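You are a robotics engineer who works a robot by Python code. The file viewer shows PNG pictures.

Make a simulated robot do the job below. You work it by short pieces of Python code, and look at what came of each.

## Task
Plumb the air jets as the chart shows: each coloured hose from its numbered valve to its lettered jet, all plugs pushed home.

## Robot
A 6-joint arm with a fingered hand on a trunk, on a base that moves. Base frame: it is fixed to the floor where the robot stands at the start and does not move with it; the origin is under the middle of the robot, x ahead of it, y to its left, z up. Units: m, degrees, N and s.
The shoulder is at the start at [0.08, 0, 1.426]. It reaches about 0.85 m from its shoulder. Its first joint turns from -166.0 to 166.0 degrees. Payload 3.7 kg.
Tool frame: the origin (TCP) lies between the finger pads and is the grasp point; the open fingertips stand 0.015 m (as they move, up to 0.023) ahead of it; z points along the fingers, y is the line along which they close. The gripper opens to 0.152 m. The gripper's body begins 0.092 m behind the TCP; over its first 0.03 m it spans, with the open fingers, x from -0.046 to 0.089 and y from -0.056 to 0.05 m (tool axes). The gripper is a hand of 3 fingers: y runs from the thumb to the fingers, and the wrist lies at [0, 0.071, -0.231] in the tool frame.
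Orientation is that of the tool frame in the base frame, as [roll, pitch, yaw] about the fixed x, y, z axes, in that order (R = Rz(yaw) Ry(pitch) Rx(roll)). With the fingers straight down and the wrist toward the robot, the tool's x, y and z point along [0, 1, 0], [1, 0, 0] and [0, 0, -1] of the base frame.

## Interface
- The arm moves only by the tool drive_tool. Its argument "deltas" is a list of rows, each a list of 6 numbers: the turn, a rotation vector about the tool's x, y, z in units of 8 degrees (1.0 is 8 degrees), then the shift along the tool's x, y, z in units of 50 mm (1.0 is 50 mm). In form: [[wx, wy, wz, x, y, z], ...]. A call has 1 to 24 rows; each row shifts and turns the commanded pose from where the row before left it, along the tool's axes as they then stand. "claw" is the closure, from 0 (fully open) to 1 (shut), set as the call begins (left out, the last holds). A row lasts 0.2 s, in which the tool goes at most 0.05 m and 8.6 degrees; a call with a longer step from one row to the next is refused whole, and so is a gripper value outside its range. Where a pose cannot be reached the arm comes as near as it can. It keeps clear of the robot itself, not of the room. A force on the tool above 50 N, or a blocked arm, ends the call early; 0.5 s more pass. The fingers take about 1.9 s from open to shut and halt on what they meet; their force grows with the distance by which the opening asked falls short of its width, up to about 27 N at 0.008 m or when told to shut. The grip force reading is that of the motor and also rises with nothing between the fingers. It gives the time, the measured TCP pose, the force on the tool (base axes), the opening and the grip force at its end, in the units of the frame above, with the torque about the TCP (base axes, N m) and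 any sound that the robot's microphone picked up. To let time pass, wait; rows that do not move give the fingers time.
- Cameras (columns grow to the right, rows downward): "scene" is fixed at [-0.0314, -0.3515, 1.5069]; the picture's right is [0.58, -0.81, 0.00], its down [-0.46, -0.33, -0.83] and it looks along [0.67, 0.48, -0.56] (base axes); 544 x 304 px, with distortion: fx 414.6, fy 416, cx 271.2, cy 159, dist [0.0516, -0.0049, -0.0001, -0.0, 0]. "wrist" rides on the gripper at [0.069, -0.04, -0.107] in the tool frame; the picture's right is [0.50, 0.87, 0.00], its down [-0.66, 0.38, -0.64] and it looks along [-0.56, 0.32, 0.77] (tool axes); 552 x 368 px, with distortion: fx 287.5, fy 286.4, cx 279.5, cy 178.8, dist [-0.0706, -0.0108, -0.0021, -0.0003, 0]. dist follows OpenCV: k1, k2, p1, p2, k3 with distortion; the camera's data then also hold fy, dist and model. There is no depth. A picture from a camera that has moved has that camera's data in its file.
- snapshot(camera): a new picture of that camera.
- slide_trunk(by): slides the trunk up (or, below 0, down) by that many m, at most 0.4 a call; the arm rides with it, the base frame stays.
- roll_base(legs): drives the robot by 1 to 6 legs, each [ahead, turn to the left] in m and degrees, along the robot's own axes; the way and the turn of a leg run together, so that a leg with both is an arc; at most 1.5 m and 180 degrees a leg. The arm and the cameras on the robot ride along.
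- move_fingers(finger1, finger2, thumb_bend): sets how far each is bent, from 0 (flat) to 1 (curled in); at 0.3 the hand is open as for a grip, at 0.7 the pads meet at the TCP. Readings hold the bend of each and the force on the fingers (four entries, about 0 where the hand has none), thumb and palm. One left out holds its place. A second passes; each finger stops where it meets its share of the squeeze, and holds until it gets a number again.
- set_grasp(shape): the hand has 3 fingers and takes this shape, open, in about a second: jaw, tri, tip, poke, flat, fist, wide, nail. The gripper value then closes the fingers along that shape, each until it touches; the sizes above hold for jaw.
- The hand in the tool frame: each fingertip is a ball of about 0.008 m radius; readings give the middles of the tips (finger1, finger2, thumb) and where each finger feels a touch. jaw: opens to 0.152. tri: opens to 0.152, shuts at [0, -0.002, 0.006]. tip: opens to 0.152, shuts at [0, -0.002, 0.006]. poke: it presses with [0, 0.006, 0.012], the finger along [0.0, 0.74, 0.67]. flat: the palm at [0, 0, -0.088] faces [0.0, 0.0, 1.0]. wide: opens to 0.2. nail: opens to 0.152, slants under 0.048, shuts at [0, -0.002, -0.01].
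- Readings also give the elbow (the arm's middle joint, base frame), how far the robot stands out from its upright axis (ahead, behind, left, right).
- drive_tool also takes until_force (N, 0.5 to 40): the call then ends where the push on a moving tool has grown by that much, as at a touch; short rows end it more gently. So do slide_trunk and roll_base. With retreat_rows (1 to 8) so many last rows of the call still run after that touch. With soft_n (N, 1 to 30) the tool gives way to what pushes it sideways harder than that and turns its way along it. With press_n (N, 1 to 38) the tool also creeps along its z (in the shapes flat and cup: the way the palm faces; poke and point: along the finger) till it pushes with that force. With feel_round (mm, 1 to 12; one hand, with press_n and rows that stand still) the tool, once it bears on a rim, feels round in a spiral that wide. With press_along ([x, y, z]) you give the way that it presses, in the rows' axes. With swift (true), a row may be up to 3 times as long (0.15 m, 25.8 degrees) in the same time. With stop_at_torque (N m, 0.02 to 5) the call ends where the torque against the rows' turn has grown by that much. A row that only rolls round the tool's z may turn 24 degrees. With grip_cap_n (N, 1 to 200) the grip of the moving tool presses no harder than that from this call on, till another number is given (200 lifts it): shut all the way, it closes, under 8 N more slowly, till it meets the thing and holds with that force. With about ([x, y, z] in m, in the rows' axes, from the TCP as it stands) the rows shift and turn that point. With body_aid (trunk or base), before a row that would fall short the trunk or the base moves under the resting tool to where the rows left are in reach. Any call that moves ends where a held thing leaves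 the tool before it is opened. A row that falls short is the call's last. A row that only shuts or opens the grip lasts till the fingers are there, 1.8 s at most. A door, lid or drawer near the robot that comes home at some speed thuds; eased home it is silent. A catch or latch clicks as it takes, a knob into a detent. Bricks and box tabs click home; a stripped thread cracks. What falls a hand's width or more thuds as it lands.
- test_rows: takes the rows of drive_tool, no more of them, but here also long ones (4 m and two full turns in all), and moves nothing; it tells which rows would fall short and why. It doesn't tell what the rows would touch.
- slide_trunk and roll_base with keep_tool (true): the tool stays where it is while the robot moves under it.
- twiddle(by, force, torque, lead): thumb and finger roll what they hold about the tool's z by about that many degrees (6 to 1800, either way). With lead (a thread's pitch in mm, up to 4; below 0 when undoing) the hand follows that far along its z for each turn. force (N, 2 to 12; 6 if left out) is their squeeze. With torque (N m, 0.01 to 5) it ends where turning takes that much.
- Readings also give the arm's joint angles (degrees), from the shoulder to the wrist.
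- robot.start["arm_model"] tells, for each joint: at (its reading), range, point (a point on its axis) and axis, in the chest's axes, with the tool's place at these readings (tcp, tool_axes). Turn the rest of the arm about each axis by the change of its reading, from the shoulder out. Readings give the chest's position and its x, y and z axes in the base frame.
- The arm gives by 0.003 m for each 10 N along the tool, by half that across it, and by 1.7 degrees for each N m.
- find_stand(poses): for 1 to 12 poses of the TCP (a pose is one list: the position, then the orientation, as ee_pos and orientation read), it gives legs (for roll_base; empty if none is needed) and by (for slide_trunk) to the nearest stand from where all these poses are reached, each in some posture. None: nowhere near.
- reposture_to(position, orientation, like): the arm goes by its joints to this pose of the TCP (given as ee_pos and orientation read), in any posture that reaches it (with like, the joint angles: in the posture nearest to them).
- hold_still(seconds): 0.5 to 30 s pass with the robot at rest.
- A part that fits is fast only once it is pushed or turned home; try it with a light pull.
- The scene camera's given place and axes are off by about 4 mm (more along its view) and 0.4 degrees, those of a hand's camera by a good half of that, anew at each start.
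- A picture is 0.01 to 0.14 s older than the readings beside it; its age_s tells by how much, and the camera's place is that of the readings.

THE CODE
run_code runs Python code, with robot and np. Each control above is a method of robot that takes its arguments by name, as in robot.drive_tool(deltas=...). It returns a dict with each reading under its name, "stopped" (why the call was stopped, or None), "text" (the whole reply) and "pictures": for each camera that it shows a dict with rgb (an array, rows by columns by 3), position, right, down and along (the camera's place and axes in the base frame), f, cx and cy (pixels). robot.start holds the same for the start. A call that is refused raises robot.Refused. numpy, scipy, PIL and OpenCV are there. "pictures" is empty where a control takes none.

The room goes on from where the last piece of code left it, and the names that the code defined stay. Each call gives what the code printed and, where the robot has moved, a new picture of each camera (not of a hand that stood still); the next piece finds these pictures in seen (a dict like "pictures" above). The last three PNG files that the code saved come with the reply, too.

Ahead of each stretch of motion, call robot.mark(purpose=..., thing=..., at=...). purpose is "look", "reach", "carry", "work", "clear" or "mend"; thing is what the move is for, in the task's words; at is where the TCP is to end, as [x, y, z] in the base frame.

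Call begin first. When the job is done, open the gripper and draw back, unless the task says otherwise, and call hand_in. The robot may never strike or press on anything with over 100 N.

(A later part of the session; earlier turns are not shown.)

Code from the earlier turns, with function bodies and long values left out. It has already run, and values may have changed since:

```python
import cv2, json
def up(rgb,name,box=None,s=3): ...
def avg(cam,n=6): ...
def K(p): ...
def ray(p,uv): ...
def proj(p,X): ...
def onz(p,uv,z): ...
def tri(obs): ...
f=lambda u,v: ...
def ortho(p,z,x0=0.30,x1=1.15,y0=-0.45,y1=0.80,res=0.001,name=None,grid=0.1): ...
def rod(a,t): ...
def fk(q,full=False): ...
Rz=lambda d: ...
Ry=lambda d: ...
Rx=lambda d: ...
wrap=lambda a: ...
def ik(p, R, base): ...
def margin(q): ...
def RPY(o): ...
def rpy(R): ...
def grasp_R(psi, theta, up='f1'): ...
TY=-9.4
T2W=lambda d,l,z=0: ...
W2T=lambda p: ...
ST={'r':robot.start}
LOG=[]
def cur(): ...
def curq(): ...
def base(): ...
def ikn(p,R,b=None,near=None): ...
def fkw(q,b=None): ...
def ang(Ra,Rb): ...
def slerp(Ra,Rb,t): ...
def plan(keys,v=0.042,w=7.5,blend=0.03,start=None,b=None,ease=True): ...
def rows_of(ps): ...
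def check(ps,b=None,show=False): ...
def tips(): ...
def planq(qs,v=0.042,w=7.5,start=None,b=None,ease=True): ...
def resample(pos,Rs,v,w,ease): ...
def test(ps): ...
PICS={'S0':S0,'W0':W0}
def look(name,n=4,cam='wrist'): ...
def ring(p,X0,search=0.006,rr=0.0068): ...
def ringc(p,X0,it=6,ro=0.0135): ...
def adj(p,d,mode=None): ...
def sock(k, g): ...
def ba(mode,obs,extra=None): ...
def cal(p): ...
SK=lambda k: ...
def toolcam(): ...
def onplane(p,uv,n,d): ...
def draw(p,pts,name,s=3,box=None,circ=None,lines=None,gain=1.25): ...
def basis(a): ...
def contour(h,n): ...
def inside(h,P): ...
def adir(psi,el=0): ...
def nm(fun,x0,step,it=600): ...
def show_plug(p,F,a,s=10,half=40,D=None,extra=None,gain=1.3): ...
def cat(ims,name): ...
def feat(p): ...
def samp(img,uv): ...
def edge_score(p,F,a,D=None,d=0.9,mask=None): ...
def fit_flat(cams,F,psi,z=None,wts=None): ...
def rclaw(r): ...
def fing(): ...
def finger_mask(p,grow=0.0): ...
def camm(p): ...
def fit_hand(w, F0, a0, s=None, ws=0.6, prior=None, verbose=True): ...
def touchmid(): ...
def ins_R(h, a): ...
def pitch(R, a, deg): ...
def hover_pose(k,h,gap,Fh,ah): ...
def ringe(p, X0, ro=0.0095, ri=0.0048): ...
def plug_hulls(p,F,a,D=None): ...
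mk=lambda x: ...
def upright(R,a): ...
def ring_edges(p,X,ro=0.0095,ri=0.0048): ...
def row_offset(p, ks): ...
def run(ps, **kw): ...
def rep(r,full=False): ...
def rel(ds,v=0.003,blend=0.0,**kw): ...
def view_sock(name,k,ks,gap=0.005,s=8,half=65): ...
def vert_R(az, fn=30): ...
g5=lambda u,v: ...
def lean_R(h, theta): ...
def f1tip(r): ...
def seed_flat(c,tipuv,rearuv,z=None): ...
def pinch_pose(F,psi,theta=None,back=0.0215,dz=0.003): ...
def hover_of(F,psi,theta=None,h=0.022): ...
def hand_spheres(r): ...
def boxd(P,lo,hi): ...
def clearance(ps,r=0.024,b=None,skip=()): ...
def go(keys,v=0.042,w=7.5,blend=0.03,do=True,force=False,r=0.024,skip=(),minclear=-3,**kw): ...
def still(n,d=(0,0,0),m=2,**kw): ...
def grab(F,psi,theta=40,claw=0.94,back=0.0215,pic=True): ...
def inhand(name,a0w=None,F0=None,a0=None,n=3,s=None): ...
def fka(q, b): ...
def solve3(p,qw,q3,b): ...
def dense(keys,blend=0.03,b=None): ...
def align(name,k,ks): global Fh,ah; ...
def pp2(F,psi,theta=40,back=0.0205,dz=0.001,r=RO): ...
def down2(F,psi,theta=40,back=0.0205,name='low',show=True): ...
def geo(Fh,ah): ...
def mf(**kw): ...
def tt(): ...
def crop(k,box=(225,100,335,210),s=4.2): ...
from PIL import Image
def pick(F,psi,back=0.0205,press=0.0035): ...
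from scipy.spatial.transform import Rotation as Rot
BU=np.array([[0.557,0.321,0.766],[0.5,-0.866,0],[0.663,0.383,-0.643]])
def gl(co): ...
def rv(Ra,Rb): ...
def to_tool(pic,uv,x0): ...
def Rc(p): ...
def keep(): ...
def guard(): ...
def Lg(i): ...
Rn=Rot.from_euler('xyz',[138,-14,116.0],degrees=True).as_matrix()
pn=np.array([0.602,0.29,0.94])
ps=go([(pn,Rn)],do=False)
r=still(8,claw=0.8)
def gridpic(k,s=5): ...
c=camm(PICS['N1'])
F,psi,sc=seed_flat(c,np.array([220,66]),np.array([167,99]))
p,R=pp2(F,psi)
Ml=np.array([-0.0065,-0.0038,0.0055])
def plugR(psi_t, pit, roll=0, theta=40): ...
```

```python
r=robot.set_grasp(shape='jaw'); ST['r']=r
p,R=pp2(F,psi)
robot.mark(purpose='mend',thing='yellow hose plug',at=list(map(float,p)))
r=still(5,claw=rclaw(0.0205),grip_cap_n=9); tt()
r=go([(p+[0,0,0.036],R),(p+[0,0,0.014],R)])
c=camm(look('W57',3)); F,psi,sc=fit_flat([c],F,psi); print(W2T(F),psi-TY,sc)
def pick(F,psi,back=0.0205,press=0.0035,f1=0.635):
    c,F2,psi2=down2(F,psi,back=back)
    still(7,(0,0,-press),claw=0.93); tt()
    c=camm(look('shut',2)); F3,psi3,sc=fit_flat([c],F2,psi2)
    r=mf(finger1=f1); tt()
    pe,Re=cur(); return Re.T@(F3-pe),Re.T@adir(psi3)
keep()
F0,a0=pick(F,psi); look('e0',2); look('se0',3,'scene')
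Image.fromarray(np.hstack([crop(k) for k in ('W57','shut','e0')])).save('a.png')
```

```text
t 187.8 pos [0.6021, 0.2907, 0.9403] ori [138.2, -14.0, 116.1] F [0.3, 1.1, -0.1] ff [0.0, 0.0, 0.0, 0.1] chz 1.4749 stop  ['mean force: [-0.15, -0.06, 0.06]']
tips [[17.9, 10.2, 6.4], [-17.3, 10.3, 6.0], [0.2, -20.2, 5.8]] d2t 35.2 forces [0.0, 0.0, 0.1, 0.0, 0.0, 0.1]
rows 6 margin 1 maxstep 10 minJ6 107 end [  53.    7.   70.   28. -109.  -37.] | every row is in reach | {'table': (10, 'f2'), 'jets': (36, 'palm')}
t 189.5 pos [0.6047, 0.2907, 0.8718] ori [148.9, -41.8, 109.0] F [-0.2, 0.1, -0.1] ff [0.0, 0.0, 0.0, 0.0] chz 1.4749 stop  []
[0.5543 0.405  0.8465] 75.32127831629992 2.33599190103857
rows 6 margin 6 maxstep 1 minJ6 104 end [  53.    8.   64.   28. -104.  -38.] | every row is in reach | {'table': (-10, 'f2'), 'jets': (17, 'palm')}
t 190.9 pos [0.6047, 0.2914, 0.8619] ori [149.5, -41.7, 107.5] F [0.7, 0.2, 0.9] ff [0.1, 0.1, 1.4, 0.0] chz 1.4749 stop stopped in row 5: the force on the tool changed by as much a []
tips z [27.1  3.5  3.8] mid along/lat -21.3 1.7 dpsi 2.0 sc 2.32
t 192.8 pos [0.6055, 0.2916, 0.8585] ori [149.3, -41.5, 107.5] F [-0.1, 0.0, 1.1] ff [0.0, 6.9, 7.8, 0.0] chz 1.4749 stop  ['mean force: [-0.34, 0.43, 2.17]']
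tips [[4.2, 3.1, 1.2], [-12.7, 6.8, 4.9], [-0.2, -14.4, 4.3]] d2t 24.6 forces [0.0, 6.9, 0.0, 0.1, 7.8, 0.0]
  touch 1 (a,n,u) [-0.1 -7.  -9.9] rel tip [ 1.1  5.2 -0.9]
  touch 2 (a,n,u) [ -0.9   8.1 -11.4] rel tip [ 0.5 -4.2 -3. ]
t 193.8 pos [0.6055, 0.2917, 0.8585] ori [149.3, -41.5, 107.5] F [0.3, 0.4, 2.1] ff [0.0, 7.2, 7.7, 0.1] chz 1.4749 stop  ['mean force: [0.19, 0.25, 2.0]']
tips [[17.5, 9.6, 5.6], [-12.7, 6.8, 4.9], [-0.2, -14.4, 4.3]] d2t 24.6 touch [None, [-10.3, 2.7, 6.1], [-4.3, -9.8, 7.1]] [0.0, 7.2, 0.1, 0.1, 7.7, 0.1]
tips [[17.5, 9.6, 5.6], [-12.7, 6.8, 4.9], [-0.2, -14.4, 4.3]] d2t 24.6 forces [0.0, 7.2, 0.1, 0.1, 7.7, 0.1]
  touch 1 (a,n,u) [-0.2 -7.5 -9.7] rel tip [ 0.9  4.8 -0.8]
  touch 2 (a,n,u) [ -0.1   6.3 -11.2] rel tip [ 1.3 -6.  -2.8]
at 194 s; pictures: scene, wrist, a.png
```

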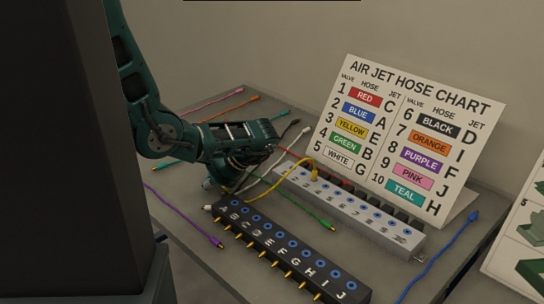

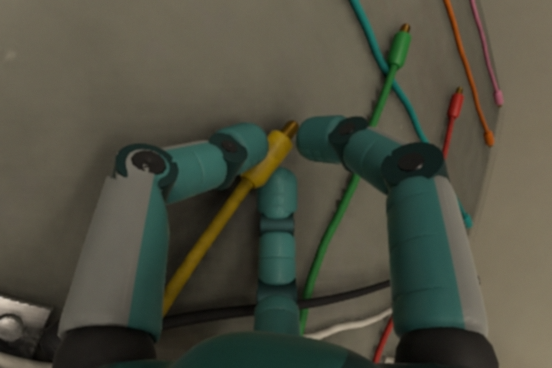

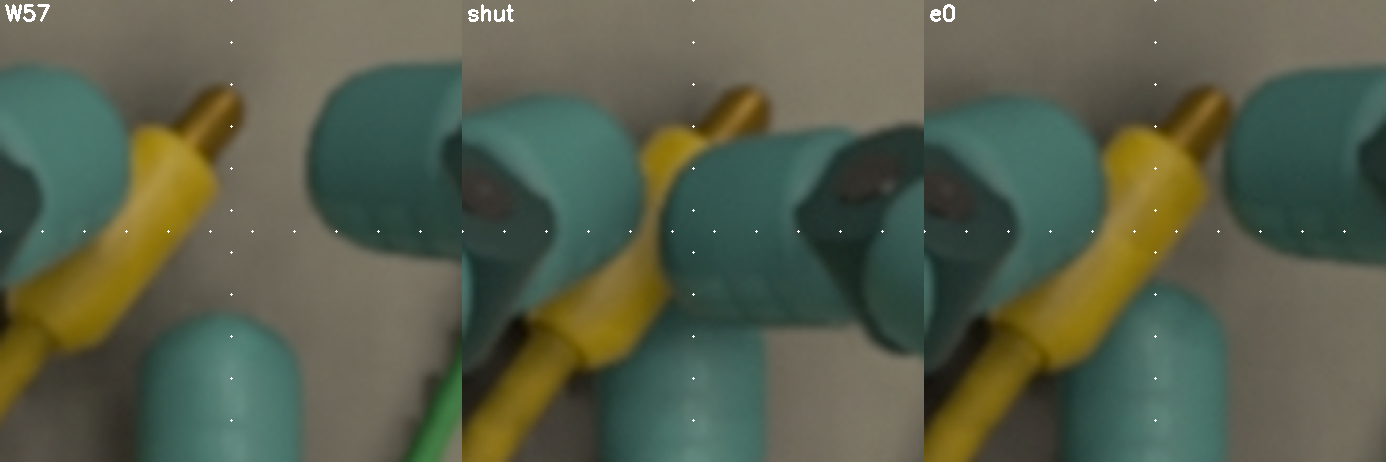

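```python
robot.mark(purpose='carry',thing='yellow hose plug to jet E',at=[0.4985,0.0208,0.9166])
def E(*e): return Rot.from_euler('xyz',e,degrees=True).as_matrix()
def scrop(k,box=(190,135,300,225),s=4.2):
    im=PICS[k]['rgb'][box[1]:box[3],box[0]:box[2]]; im=np.clip(255*(im/255.)**0.75,0,255).astype(np.uint8)
    return cv2.resize(im,None,fx=s,fy=s,interpolation=cv2.INTER_CUBIC)
def stage(keys,name,**kw):
    ps=go(keys,do=False,minclear=-14,w=5,v=0.02); r=run(ps,**kw); tt(); look(name,2); look('s'+name,3,'scene'); print(r['wrist_torque']); return r
keep()
p_=ST['cmd'][0]
r=stage([(p_+[0,0,0.012],ST['cmd'][1]),(np.array([0.6004,0.2859,0.9008]),E(141.3,-26.0,115.4))],'e1',grip_cap_n=200,until_force=4)
ks=['e0','e1']
if r['stopped'] is None:
    r=stage([(np.array([0.597,0.279,0.920]),E(139,-18.0,116))],'e2',until_force=2.5); ks.append('e2')
Image.fromarray(np.vstack([np.hstack([crop(k) for k in ks]),np.hstack([scrop('s'+k) for k in ks])])).save('a.png')
```

```text
rows 6 margin 6 maxstep 7 minJ6 106 end [  48.   -4.   95.   21. -107.  -34.] | every row is in reach | {'table': (5, 'f2'), 'jets': (31, 'palm')}
t 196.1 pos [0.5995, 0.2863, 0.9] ori [141.3, -26.0, 115.3] F [0.3, -0.3, -0.9] ff [0.0, 5.9, 5.6, 0.0] chz 1.4749 stop  []
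tips [[19.0, 11.2, 6.0], [-12.0, 7.2, 5.1], [-0.2, -14.4, 4.3]] d2t 24.6 forces [0.0, 5.9, 0.1, 0.0, 5.6, 0.0]
  touch 1 (a,n,u) [ -0.3  -6.7 -10.1] rel tip [ 0.2  5.6 -1.6]
  touch 2 (a,n,u) [  0.1   6.2 -10.6] rel tip [ 1.6 -6.1 -2.1]
[0.03, -0.01, -0.05]
rows 2 margin 8 maxstep 6 minJ6 106 end [  46.   -8.  105.   16. -106.  -32.] | every row is in reach | {}
t 197.4 pos [0.5953, 0.2801, 0.9189] ori [138.9, -18.1, 116.2] F [-0.5, 0.0, -0.6] ff [0.1, 5.5, 5.2, 0.0] chz 1.4749 stop  []
tips [[19.0, 11.2, 6.0], [-12.0, 7.2, 5.1], [-0.2, -14.4, 4.3]] d2t 24.6 forces [0.1, 5.5, 0.0, 0.1, 5.2, 0.0]
  touch 1 (a,n,u) [ 0.2 -6.3 -8.9] rel tip [ 0.7  6.  -0.4]
  touch 2 (a,n,u) [  0.3   5.8 -10.4] rel tip [ 1.8 -6.6 -2. ]
[0.03, 0.04, -0.02]
at 197 s; pictures: scene, wrist, a.png
```

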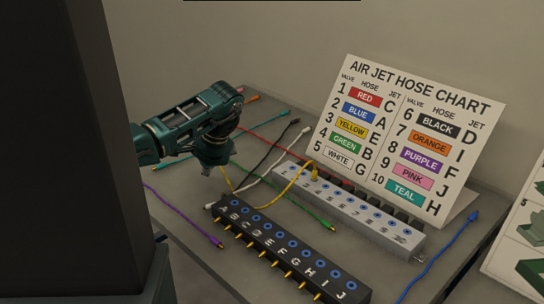

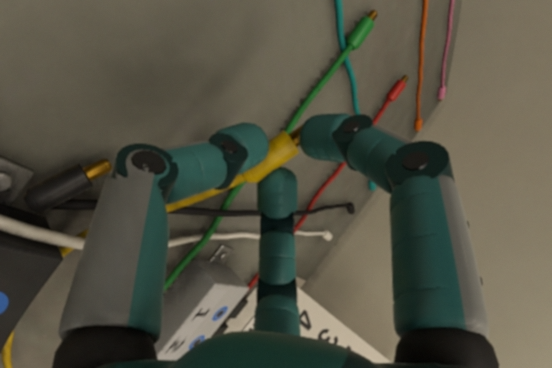

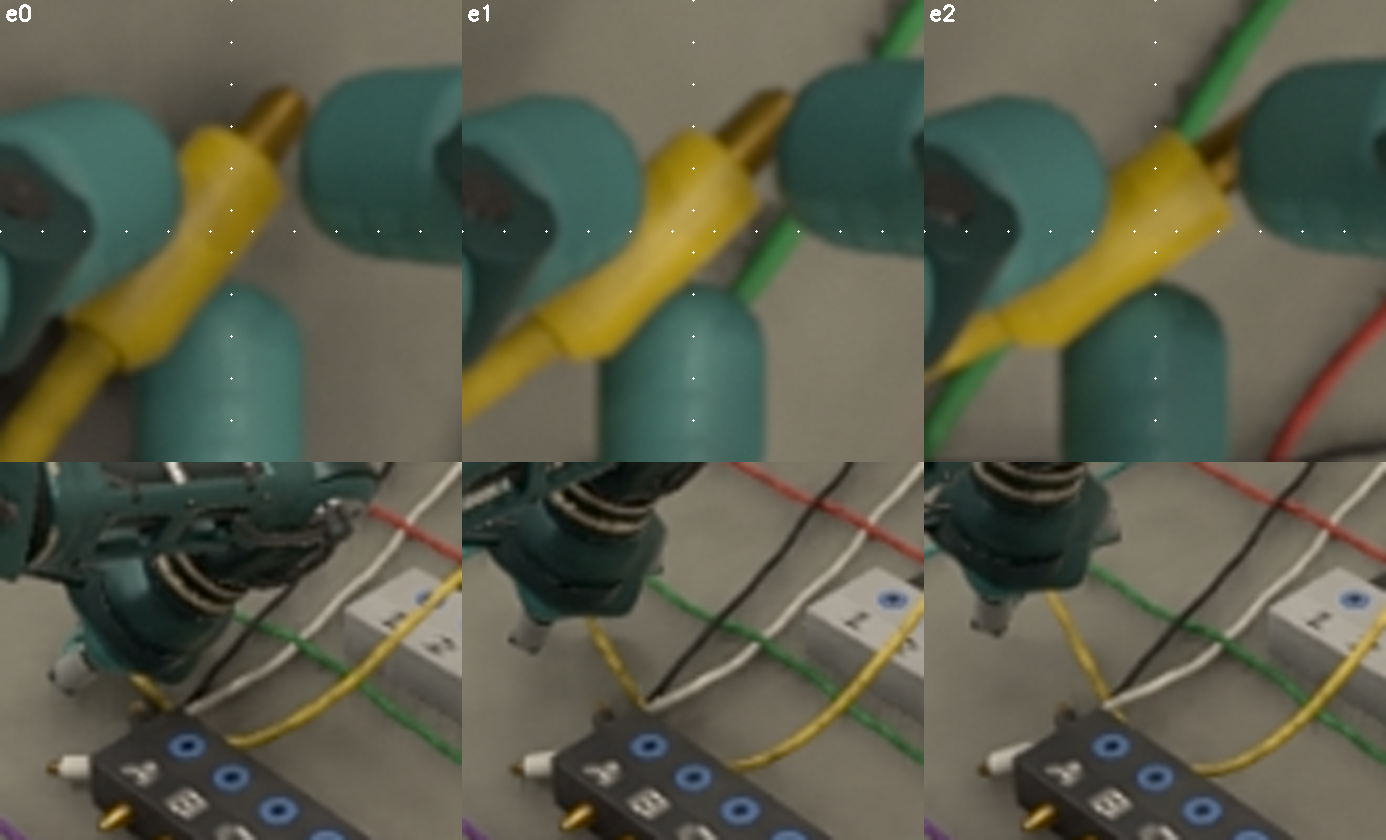

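```python
r=robot.hold_still(seconds=1.5); ST['r']=r; print(r['text'])
c,Fh,ah=inhand('e3',F0=np.array([0.006,0.003,0.017]),a0=np.array([0.76,0.45,0.47])); geo(Fh,ah)
pe,Re=cur(); s=look('se3',4,'scene')
cat([show_plug(c,pe+Re@Fh,Re@ah,9,50),cv2.resize(c['rgb'],None,fx=1.8,fy=1.8)],'a.png')
cat([cv2.resize(PICS[k]['rgb'][140:230,185:330],None,fx=6.5,fy=6.5,interpolation=cv2.INTER_CUBIC) for k in ('se0','se3')],'b.png')
```

```text
time_s: 199.6
ee_pos: [0.5956, 0.2801, 0.9186]
orientation: [138.8, -18.2, 116.2]
force: [0.1, -0.1, -0.3]
mean force: [-0.16, 0.02, -0.37]
wrist_torque: [0.0, 0.02, 0.0]
grip_width: 0.016
finger_force: 5.4
shape: fingers
bend: [0.63, 0.68, 0.66]
finger forces: [0.0, 5.1, 0.1, 0.1, 5.1, 0.0]
fingertips: [[0.019, 0.0112, 0.006], [-0.012, 0.0072, 0.0051], [-0.0002, -0.0144, 0.0043]]
touch: [-, [-0.0098, 0.0018, 0.0075], [-0.0041, -0.0088, 0.0064]]
joint angles: [45.7, -8.4, 0.0, 105.4, 16.0, -106.2, -32.0]
elbow: [0.2746, 0.2173, 1.1334]
trunk travel left (down, up): [-0.835, 0.005]
robot x, y, heading: [0.2286, 0.1678, 36.3]
stands out: [0.392, 0.268, 0.304, 0.304]
chest position: [0.2278, 0.1678, 1.4749]
chest axes: [[0.8047, 0.5936, 0.0], [-0.5936, 0.8047, 0.0], [0.0, 0.0, 1.0]]
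Fh [0.0061 0.005  0.0166] ah [0.7275 0.5491 0.4114] back 0.0181 theta 65.7 world [0.3159 0.9075 0.2767]
tips (along,lat,up) mm: [[8.4, 2.8, 15.4], [-16.7, -12.7, 5.1], [-20.3, 11.7, 4.3]] theta 65.7
at 200 s; pictures: scene, wrist, a.png, b.png
```

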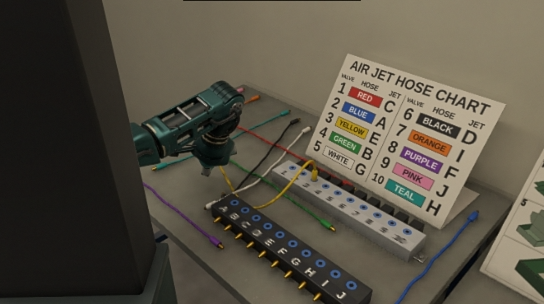

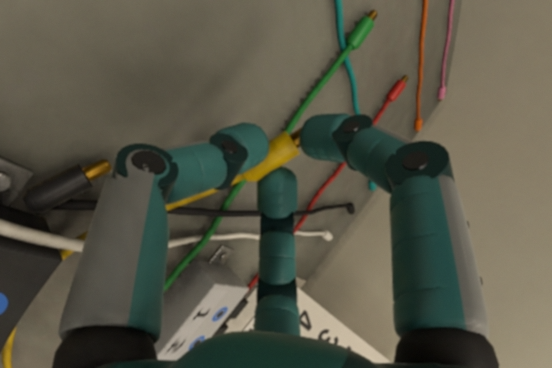

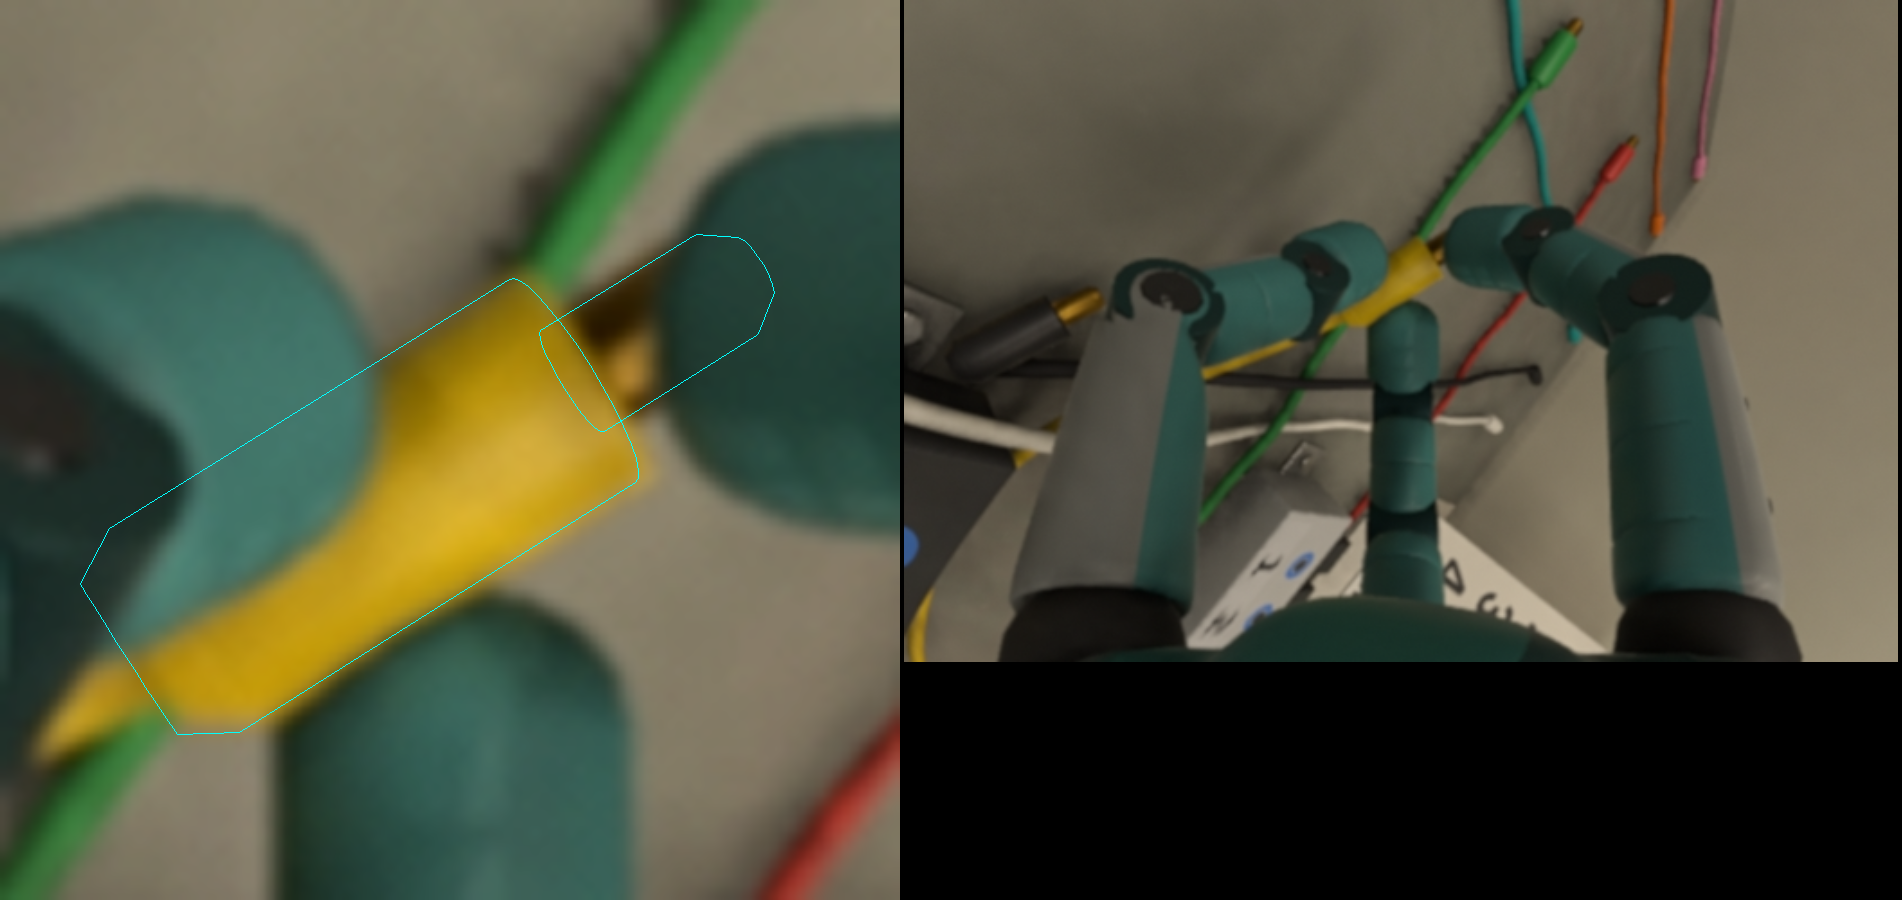

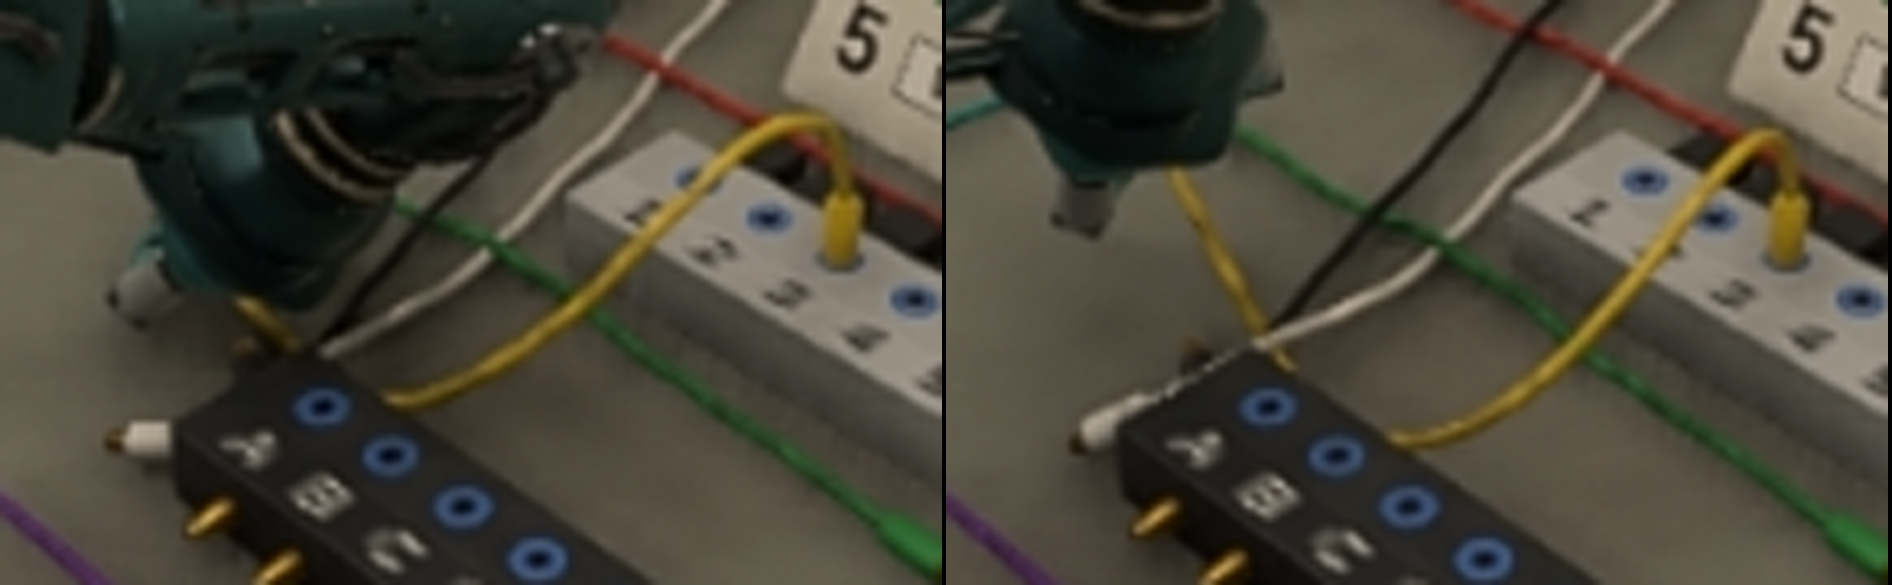

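```python
q_=robot.snapshot(camera='wrist'); print(q_['text'][:400]); print([k for k in q_.keys()])
def avgft(n=60):
    T_=[];F_=[]
    for i in range(n):
        q_=robot.snapshot(camera='wrist'); T_.append(q_['wrist_torque']); F_.append(q_['force'])
    T_=np.array(T_);F_=np.array(F_); print('F',np.round(F_.mean(0),2),np.round(F_.std(0),2),'T',np.round(T_.mean(0),4),np.round(T_.std(0),3),'t',q_['time_s']); return F_.mean(0),T_.mean(0)
if 'wrist_torque' in q_: Fm,Tm=avgft(40)
fr=np.array([r_['wrist_torque'] for r_ in LOG if max(r_['finger forces'])<0.3 and 'wrist_torque' in r_]); print(len(fr),fr.mean(0),fr.std(0))
```

```text
taken
['stopped', 'text', 'taken', 'pictures']
52 [0.0044 0.0031 0.0031] [0.0256 0.0227 0.0219]
at 200 s; pictures: none, as the robot has not moved
```

```python
def avgft(n=12):
    T_=[];F_=[]
    for i in range(n):
        q_=robot.drive_tool(deltas=[[0]*6]); ST['r']=q_; T_.append(q_['wrist_torque']); F_.append(q_['mean force'] if 'mean force' in q_ else q_['force'])
        if q_['stopped']: print(q_['stopped']); break
    T_=np.array(T_);F_=np.array(F_); print('F',np.round(F_.mean(0),2),'T',np.round(T_.mean(0),4),'+-',np.round(T_.std(0)/np.sqrt(n),4),'t',q_['time_s']); return F_.mean(0),T_.mean(0)
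Fm,Tm=avgft(16); tt(); pe,Re=cur(); print('T in a,n,u',np.round(BU@Re.T@Tm,4))
look('e4',2)
S0=PICS['S0']['rgb']
Image.fromarray(np.hstack([crop(k) for k in ('e2','e3','e4')])).save('a.png')
cat([cv2.resize(S0[80:290,110:420],None,fx=5,fy=5,interpolation=cv2.INTER_CUBIC)],'b.png')
```

```text
F [-0.02  0.04 -0.47] T [ 0.0131 -0.0044 -0.005 ] +- [0.0056 0.004  0.0055] t 204.3
tips [[19.0, 11.2, 6.0], [-12.0, 7.2, 5.1], [-0.2, -14.4, 4.3]] d2t 24.6 forces [0.1, 5.0, 0.1, 0.0, 5.1, 0.0]
  touch 1 (a,n,u) [ 0.8 -6.  -9.9] rel tip [ 1.3  6.2 -1.4]
  touch 2 (a,n,u) [  0.2   6.2 -10.3] rel tip [ 1.7 -6.2 -1.9]
T in a,n,u [ 0.002  -0.0108 -0.0098]
at 204 s; pictures: scene, wrist, a.png, b.png
```

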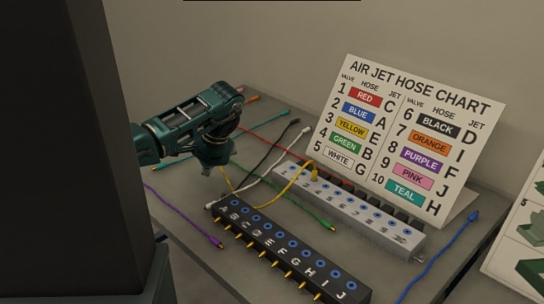

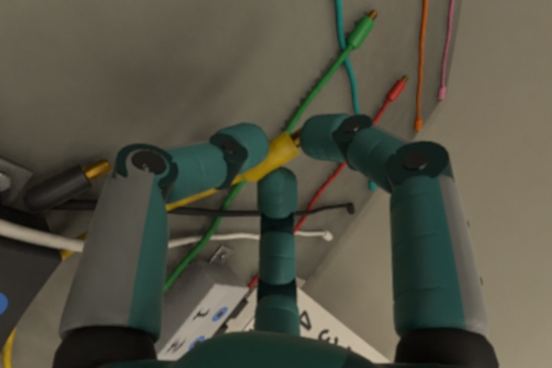

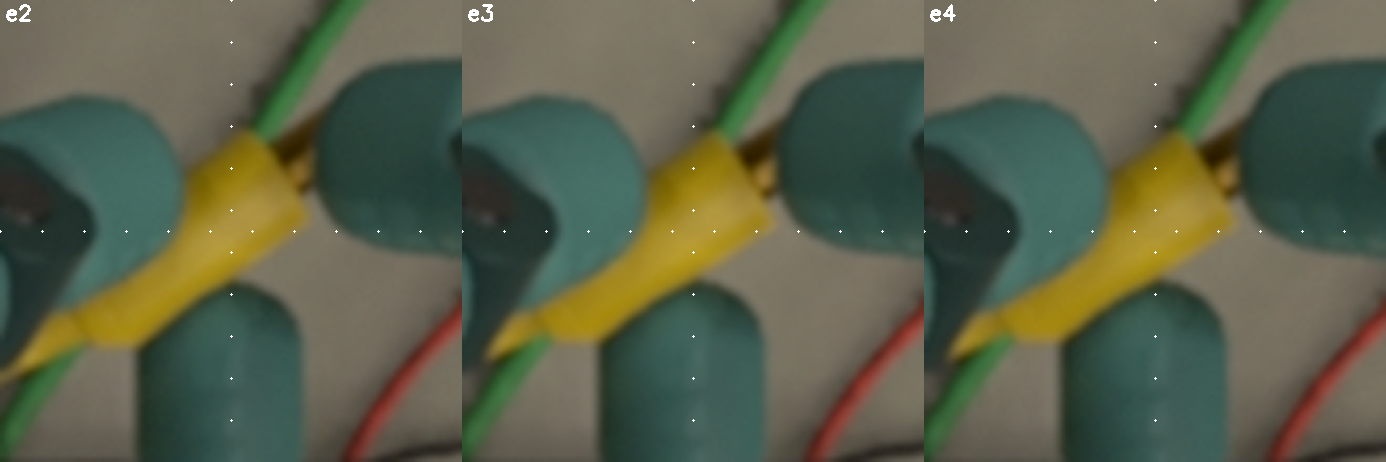

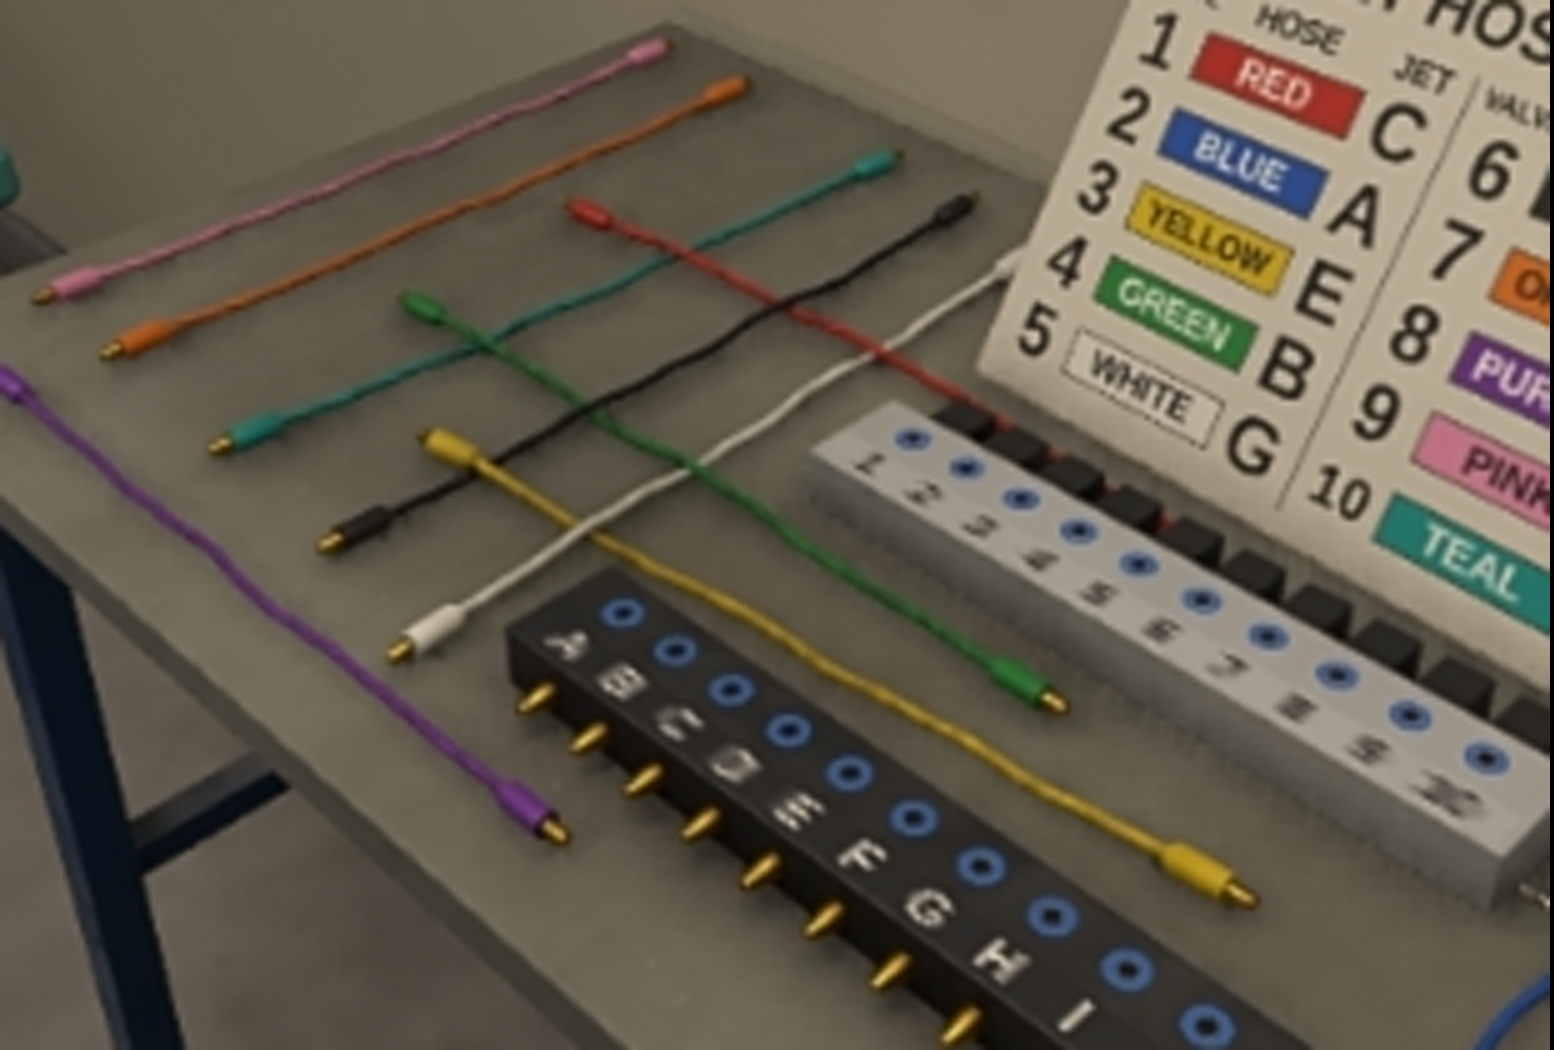

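```python
for i in list(range(10,27))+list(range(33,52)):
    r_=LOG[i]; print(i,round(r_['time_s'],1),r_['shape'],r_['bend'],np.round(np.array(r_['fingertips'])[1:]*1e3,1).tolist(),[r_['finger forces'][j] for j in (0,1,4)],r_['grip_width'],[l for l in r_['text'].split('\n') if ':' not in l or l.startswith(('stop','out','the'))][:2])
ks=['W8','W9','W10','W11','W13','W19','W24','W25','W26','W27','W28','W29']
ims=[crop(k,(110,100,310,220),2.3) for k in ks]
Image.fromarray(np.vstack([np.hstack(ims[i:i+4]) for i in (0,4,8)])).save('a.png')
```

```text
10 15.8 jaw [0.61, 0.61, 0.61] [[-21.9, 12.9, 6.5], [0.3, -25.1, 5.7]] [0.1, 0.0, 0.0] 0.035 []
11 17.1 fingers [0.9, 0.61, 0.62] [[-21.9, 12.9, 6.5], [-0.6, -25.3, 7.0]] [0.0, 0.1, 0.0] 0.0248 []
12 18.4 fingers [1.0, 0.63, 0.64] [[-19.6, 10.9, 5.3], [-0.8, -15.1, -0.2]] [0.0, 0.0, 0.0] 0.036 []
13 20.3 fingers [1.0, 0.63, 0.64] [[-18.0, 10.2, 6.7], [-0.2, -12.6, -1.1]] [0.0, 1.2, 0.1] 0.0346 ["stopped in row 5: the force on the tool changed by as much as was asked; the commanded pose now lies on the row's line, as far along as the tool got"]
14 21.6 fingers [0.91, 0.63, 0.64] [[-17.5, 9.9, 7.5], [-0.2, -12.6, -1.1]] [0.0, 2.3, 0.0] 0.0184 []
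15 22.9 fingers [0.9, 0.63, 0.64] [[-19.6, 10.9, 6.2], [-0.2, -12.6, -1.1]] [0.1, 0.1, 0.1] 0.0167 []
16 26.4 jaw [0.67, 0.67, 0.67] [[-12.1, 7.2, 6.5], [-0.5, -14.1, 5.7]] [0.0, 0.1, 0.0] 0.0119 []
17 27.7 fingers [0.83, 0.6, 0.67] [[-24.3, 13.9, 6.3], [0.1, -15.6, 6.0]] [0.0, 0.1, 0.0] 0.0091 []
18 28.8 fingers [0.91, 0.6, 0.68] [[-24.3, 13.9, 6.3], [0.1, -15.6, 6.0]] [0.0, 0.0, 0.0] 0.0244 []
19 30.2 fingers [0.99, 0.6, 0.68] [[-22.9, 12.6, 7.3], [0.1, -15.6, 6.0]] [0.1, 2.4, 0.0] 0.0399 ["stopped in row 4: the force on the tool changed by as much as was asked; the commanded pose now lies on the row's line, as far along as the tool got"]
20 31.1 fingers [1.0, 0.63, 0.68] [[-16.7, 10.2, 7.4], [0.1, -15.6, 6.0]] [0.0, 0.1, 0.0] 0.0419 []
21 32.1 fingers [1.0, 0.63, 0.68] [[-16.7, 10.2, 7.4], [0.1, -15.6, 6.0]] [0.1, 0.2, 0.0] 0.0419 []
22 33.1 fingers [1.0, 0.63, 0.68] [[-16.7, 10.2, 7.4], [0.1, -15.6, 6.0]] [0.1, 0.1, 0.0] 0.0419 []
23 34.2 fingers [1.0, 0.68, 0.35] [[-10.2, 6.4, 5.8], [-0.7, -17.6, 6.9]] [0.0, 3.8, 5.7] 0.0429 []
24 34.8 fingers [1.0, 0.68, 0.35] [[-11.4, 6.7, 6.8], [-0.7, -17.6, 6.9]] [0.0, 3.5, 5.5] 0.0428 []
25 36.3 fingers [1.0, 0.68, 0.35] [[-10.8, 5.6, 5.8], [-0.7, -17.6, 6.9]] [0.0, 3.1, 3.2] 0.0433 []
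26 37.2 fingers [1.0, 0.71, 0.34] [[-7.3, 3.6, 5.1], [0.2, -18.3, 7.5]] [0.0, 6.7, 7.0] 0.0444 []
33 51.7 fingers [1.0, 0.7, 0.35] [[-7.7, 5.4, 4.5], [-0.2, -16.9, 6.7]] [0.0, 7.1, 6.5] 0.0429 []
34 52.6 fingers [1.0, 0.63, 0.34] [[-20.1, 10.8, 5.4], [0.4, -18.3, 8.3]] [0.1, 0.0, 2.6] 0.0438 []
35 54.0 fingers [1.0, 0.63, 0.34] [[-20.1, 11.4, 4.9], [-0.1, -16.7, 7.6]] [0.1, 0.1, 0.1] 0.0433 []
36 54.9 fingers [1.0, 0.73, 0.34] [[-2.9, 1.8, 0.6], [-0.1, -16.7, 7.6]] [0.0, 0.1, 0.0] 0.0434 []
37 57.0 fingers [1.0, 0.75, 0.34] [[-0.4, 0.8, -0.4], [-0.1, -19.0, 7.5]] [0.1, 13.4, 1.8] 0.0441 []
38 57.9 fingers [1.0, 0.75, 0.34] [[-0.2, -0.3, 0.3], [-0.4, -19.4, 8.0]] [0.0, 4.0, 0.7] 0.0447 []
39 59.2 fingers [1.0, 0.72, 0.34] [[-4.3, 3.0, 2.7], [-0.4, -19.4, 8.0]] [0.0, 0.3, 0.0] 0.0446 []
40 60.1 fingers [1.0, 0.71, 0.34] [[-5.0, 3.2, 4.2], [-0.4, -19.4, 8.0]] [0.0, 0.0, 0.0] 0.0446 []
41 62.4 fingers [1.0, 0.71, 0.33] [[-5.9, 3.3, 4.8], [0.0, -21.6, 8.4]] [0.0, 4.1, 2.8] 0.0461 []
42 63.7 fingers [1.0, 0.71, 0.34] [[-5.1, 2.8, 6.0], [-0.2, -35.4, 9.4]] [0.0, 3.5, 0.1] 0.0496 []
43 64.4 fingers [1.0, 0.71, 0.34] [[-8.1, 5.1, 2.6], [-0.2, -35.4, 9.4]] [0.0, 0.5, 0.1] 0.0496 []
44 65.8 fingers [1.0, 0.64, 0.7] [[-15.6, 10.9, 7.7], [0.8, -8.7, 5.1]] [0.1, 9.4, 17.3] 0.0403 []
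45 66.7 fingers [1.0, 0.62, 0.74] [[-18.3, 11.3, 10.6], [-0.4, -3.3, 2.7]] [0.0, 7.7, 12.8] 0.0393 []
46 67.2 fingers [1.0, 0.62, 0.74] [[-18.3, 11.3, 10.6], [-0.4, -3.3, 2.7]] [0.0, 7.7, 12.6] 0.0393 []
47 68.5 fingers [1.0, 0.56, 0.59] [[-29.7, 16.6, 6.6], [0.0, -26.5, 1.2]] [0.1, 0.0, 0.0] 0.0395 []
48 69.8 fingers [1.0, 0.56, 0.58] [[-29.7, 16.6, 6.6], [-0.7, -24.0, -1.5]] [0.0, 0.0, 0.0] 0.0377 []
49 71.9 jaw [0.62, 0.62, 0.58] [[-21.1, 11.9, 4.4], [-0.5, -28.8, 6.3]] [0.1, 0.0, 0.0] 0.0411 []
50 73.5 jaw [0.6, 0.6, 0.6] [[-23.1, 13.9, 5.6], [-0.5, -28.8, 6.3]] [0.0, 0.0, 0.1] 0.0393 []
51 76.1 jaw [0.69, 0.68, 0.68] [[-10.6, 6.0, 6.2], [0.7, -12.5, 5.6]] [25.1, 23.7, 28.6] 0.008 []
at 204 s; pictures: a.png
```

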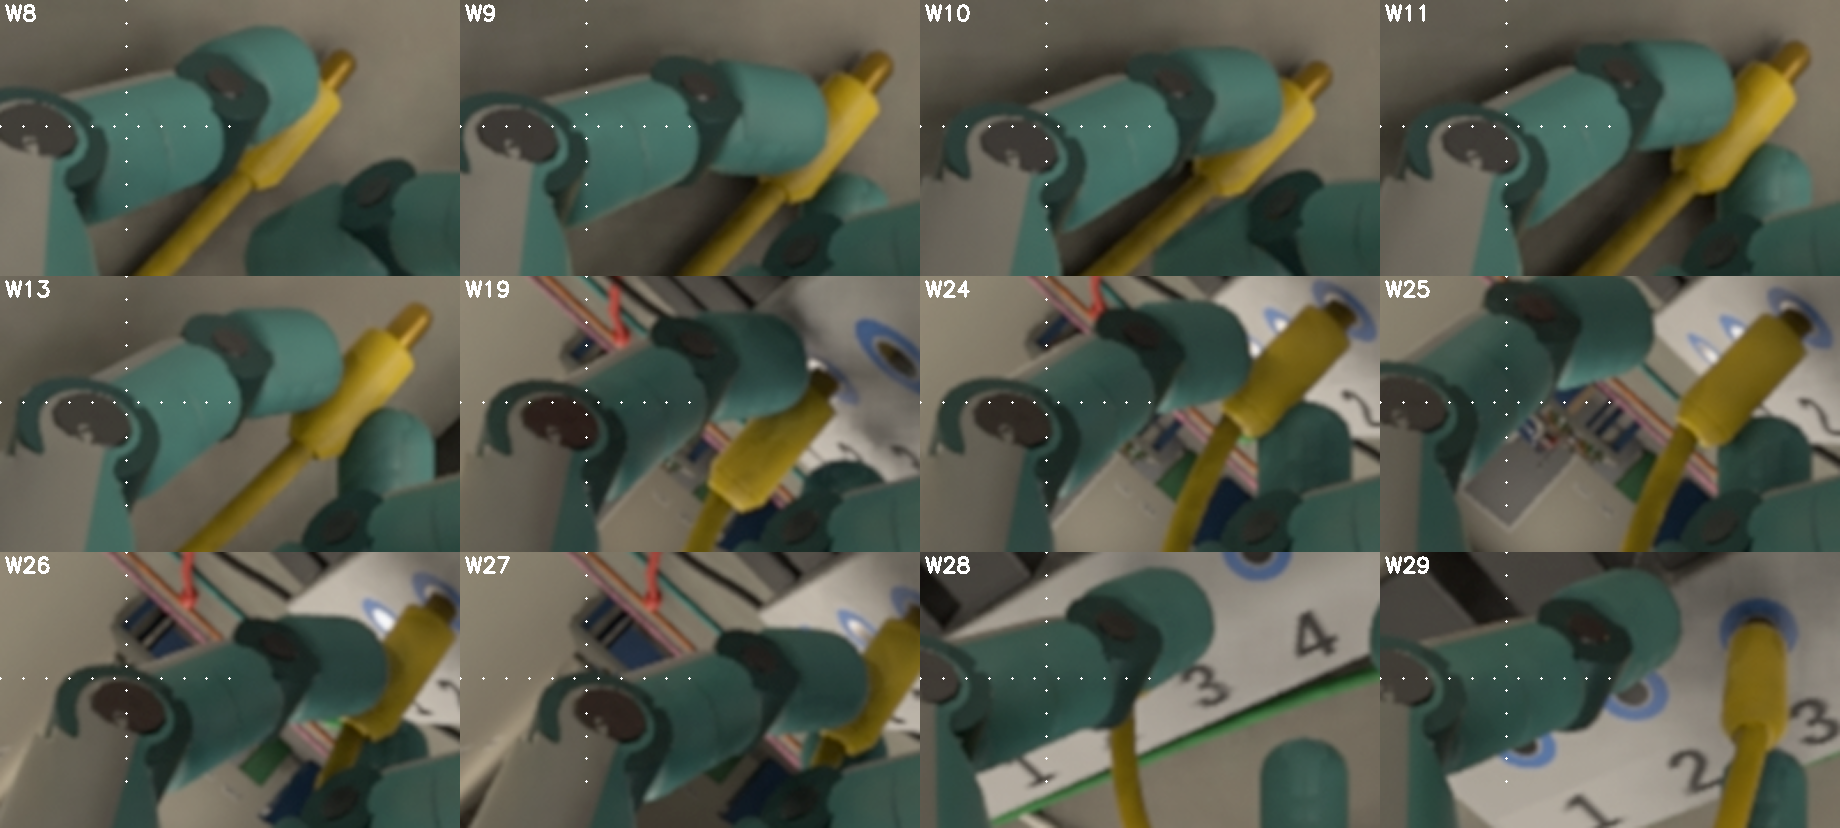

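```python
guard()
p,R=pp2(F,psi)
robot.mark(purpose='mend',thing='yellow hose plug',at=list(map(float,p)))
r=go([(np.array([0.6004,0.2859,0.9008]),E(141.3,-26.0,115.4)),(p+[0,0,0.016],R),(p+[0,0,0.005],R)],v=0.02,w=5); tt()
r=still(3,claw=rclaw(0.020)); tt()
c=camm(look('W58',3)); F,psi,sc=fit_flat([c],F,psi); print(W2T(F),psi-TY,sc)
cat([show_plug(c,F,adir(psi),7,55),cv2.resize(c['rgb'],None,fx=1.8,fy=1.8)],'a.png')
```

```text
rows 7 margin 6 maxstep 7 minJ6 106 end [  53.    7.   68.   28. -107.  -37.] | every row is in reach | {'table': (1, 'f2'), 'jets': (27, 'palm')}
t 206.1 pos [0.6057, 0.2911, 0.8638] ori [149.4, -41.9, 107.6] F [-0.1, -0.1, 0.5] ff [0.0, 4.9, 5.1, 0.0] chz 1.4749 stop  []
tips [[19.0, 11.2, 6.0], [-12.0, 7.2, 5.1], [-0.2, -14.4, 4.3]] d2t 24.6 forces [0.0, 4.9, 0.0, 0.1, 5.1, 0.0]
  touch 1 (a,n,u) [  0.3  -6.3 -11.1] rel tip [ 0.8  6.  -2.6]
  touch 2 (a,n,u) [-0.1  5.8 -9.9] rel tip [ 1.4 -6.6 -1.5]
t 207.3 pos [0.6057, 0.2912, 0.8637] ori [149.4, -41.7, 107.7] F [0.1, 0.1, 0.0] ff [0.1, 0.1, 0.0, 0.0] chz 1.4749 stop  ['mean force: [-0.18, -0.21, 0.16]']
tips [[16.8, 9.9, 6.4], [-15.6, 9.2, 5.8], [0.0, -18.9, 5.4]] d2t 32.1 forces [0.1, 0.1, 0.1, 0.0, 0.0, 0.0]
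[0.5566 0.4067 0.8465] 74.05983254572214 2.2585070759165333
at 207 s; pictures: scene, wrist, a.png
```

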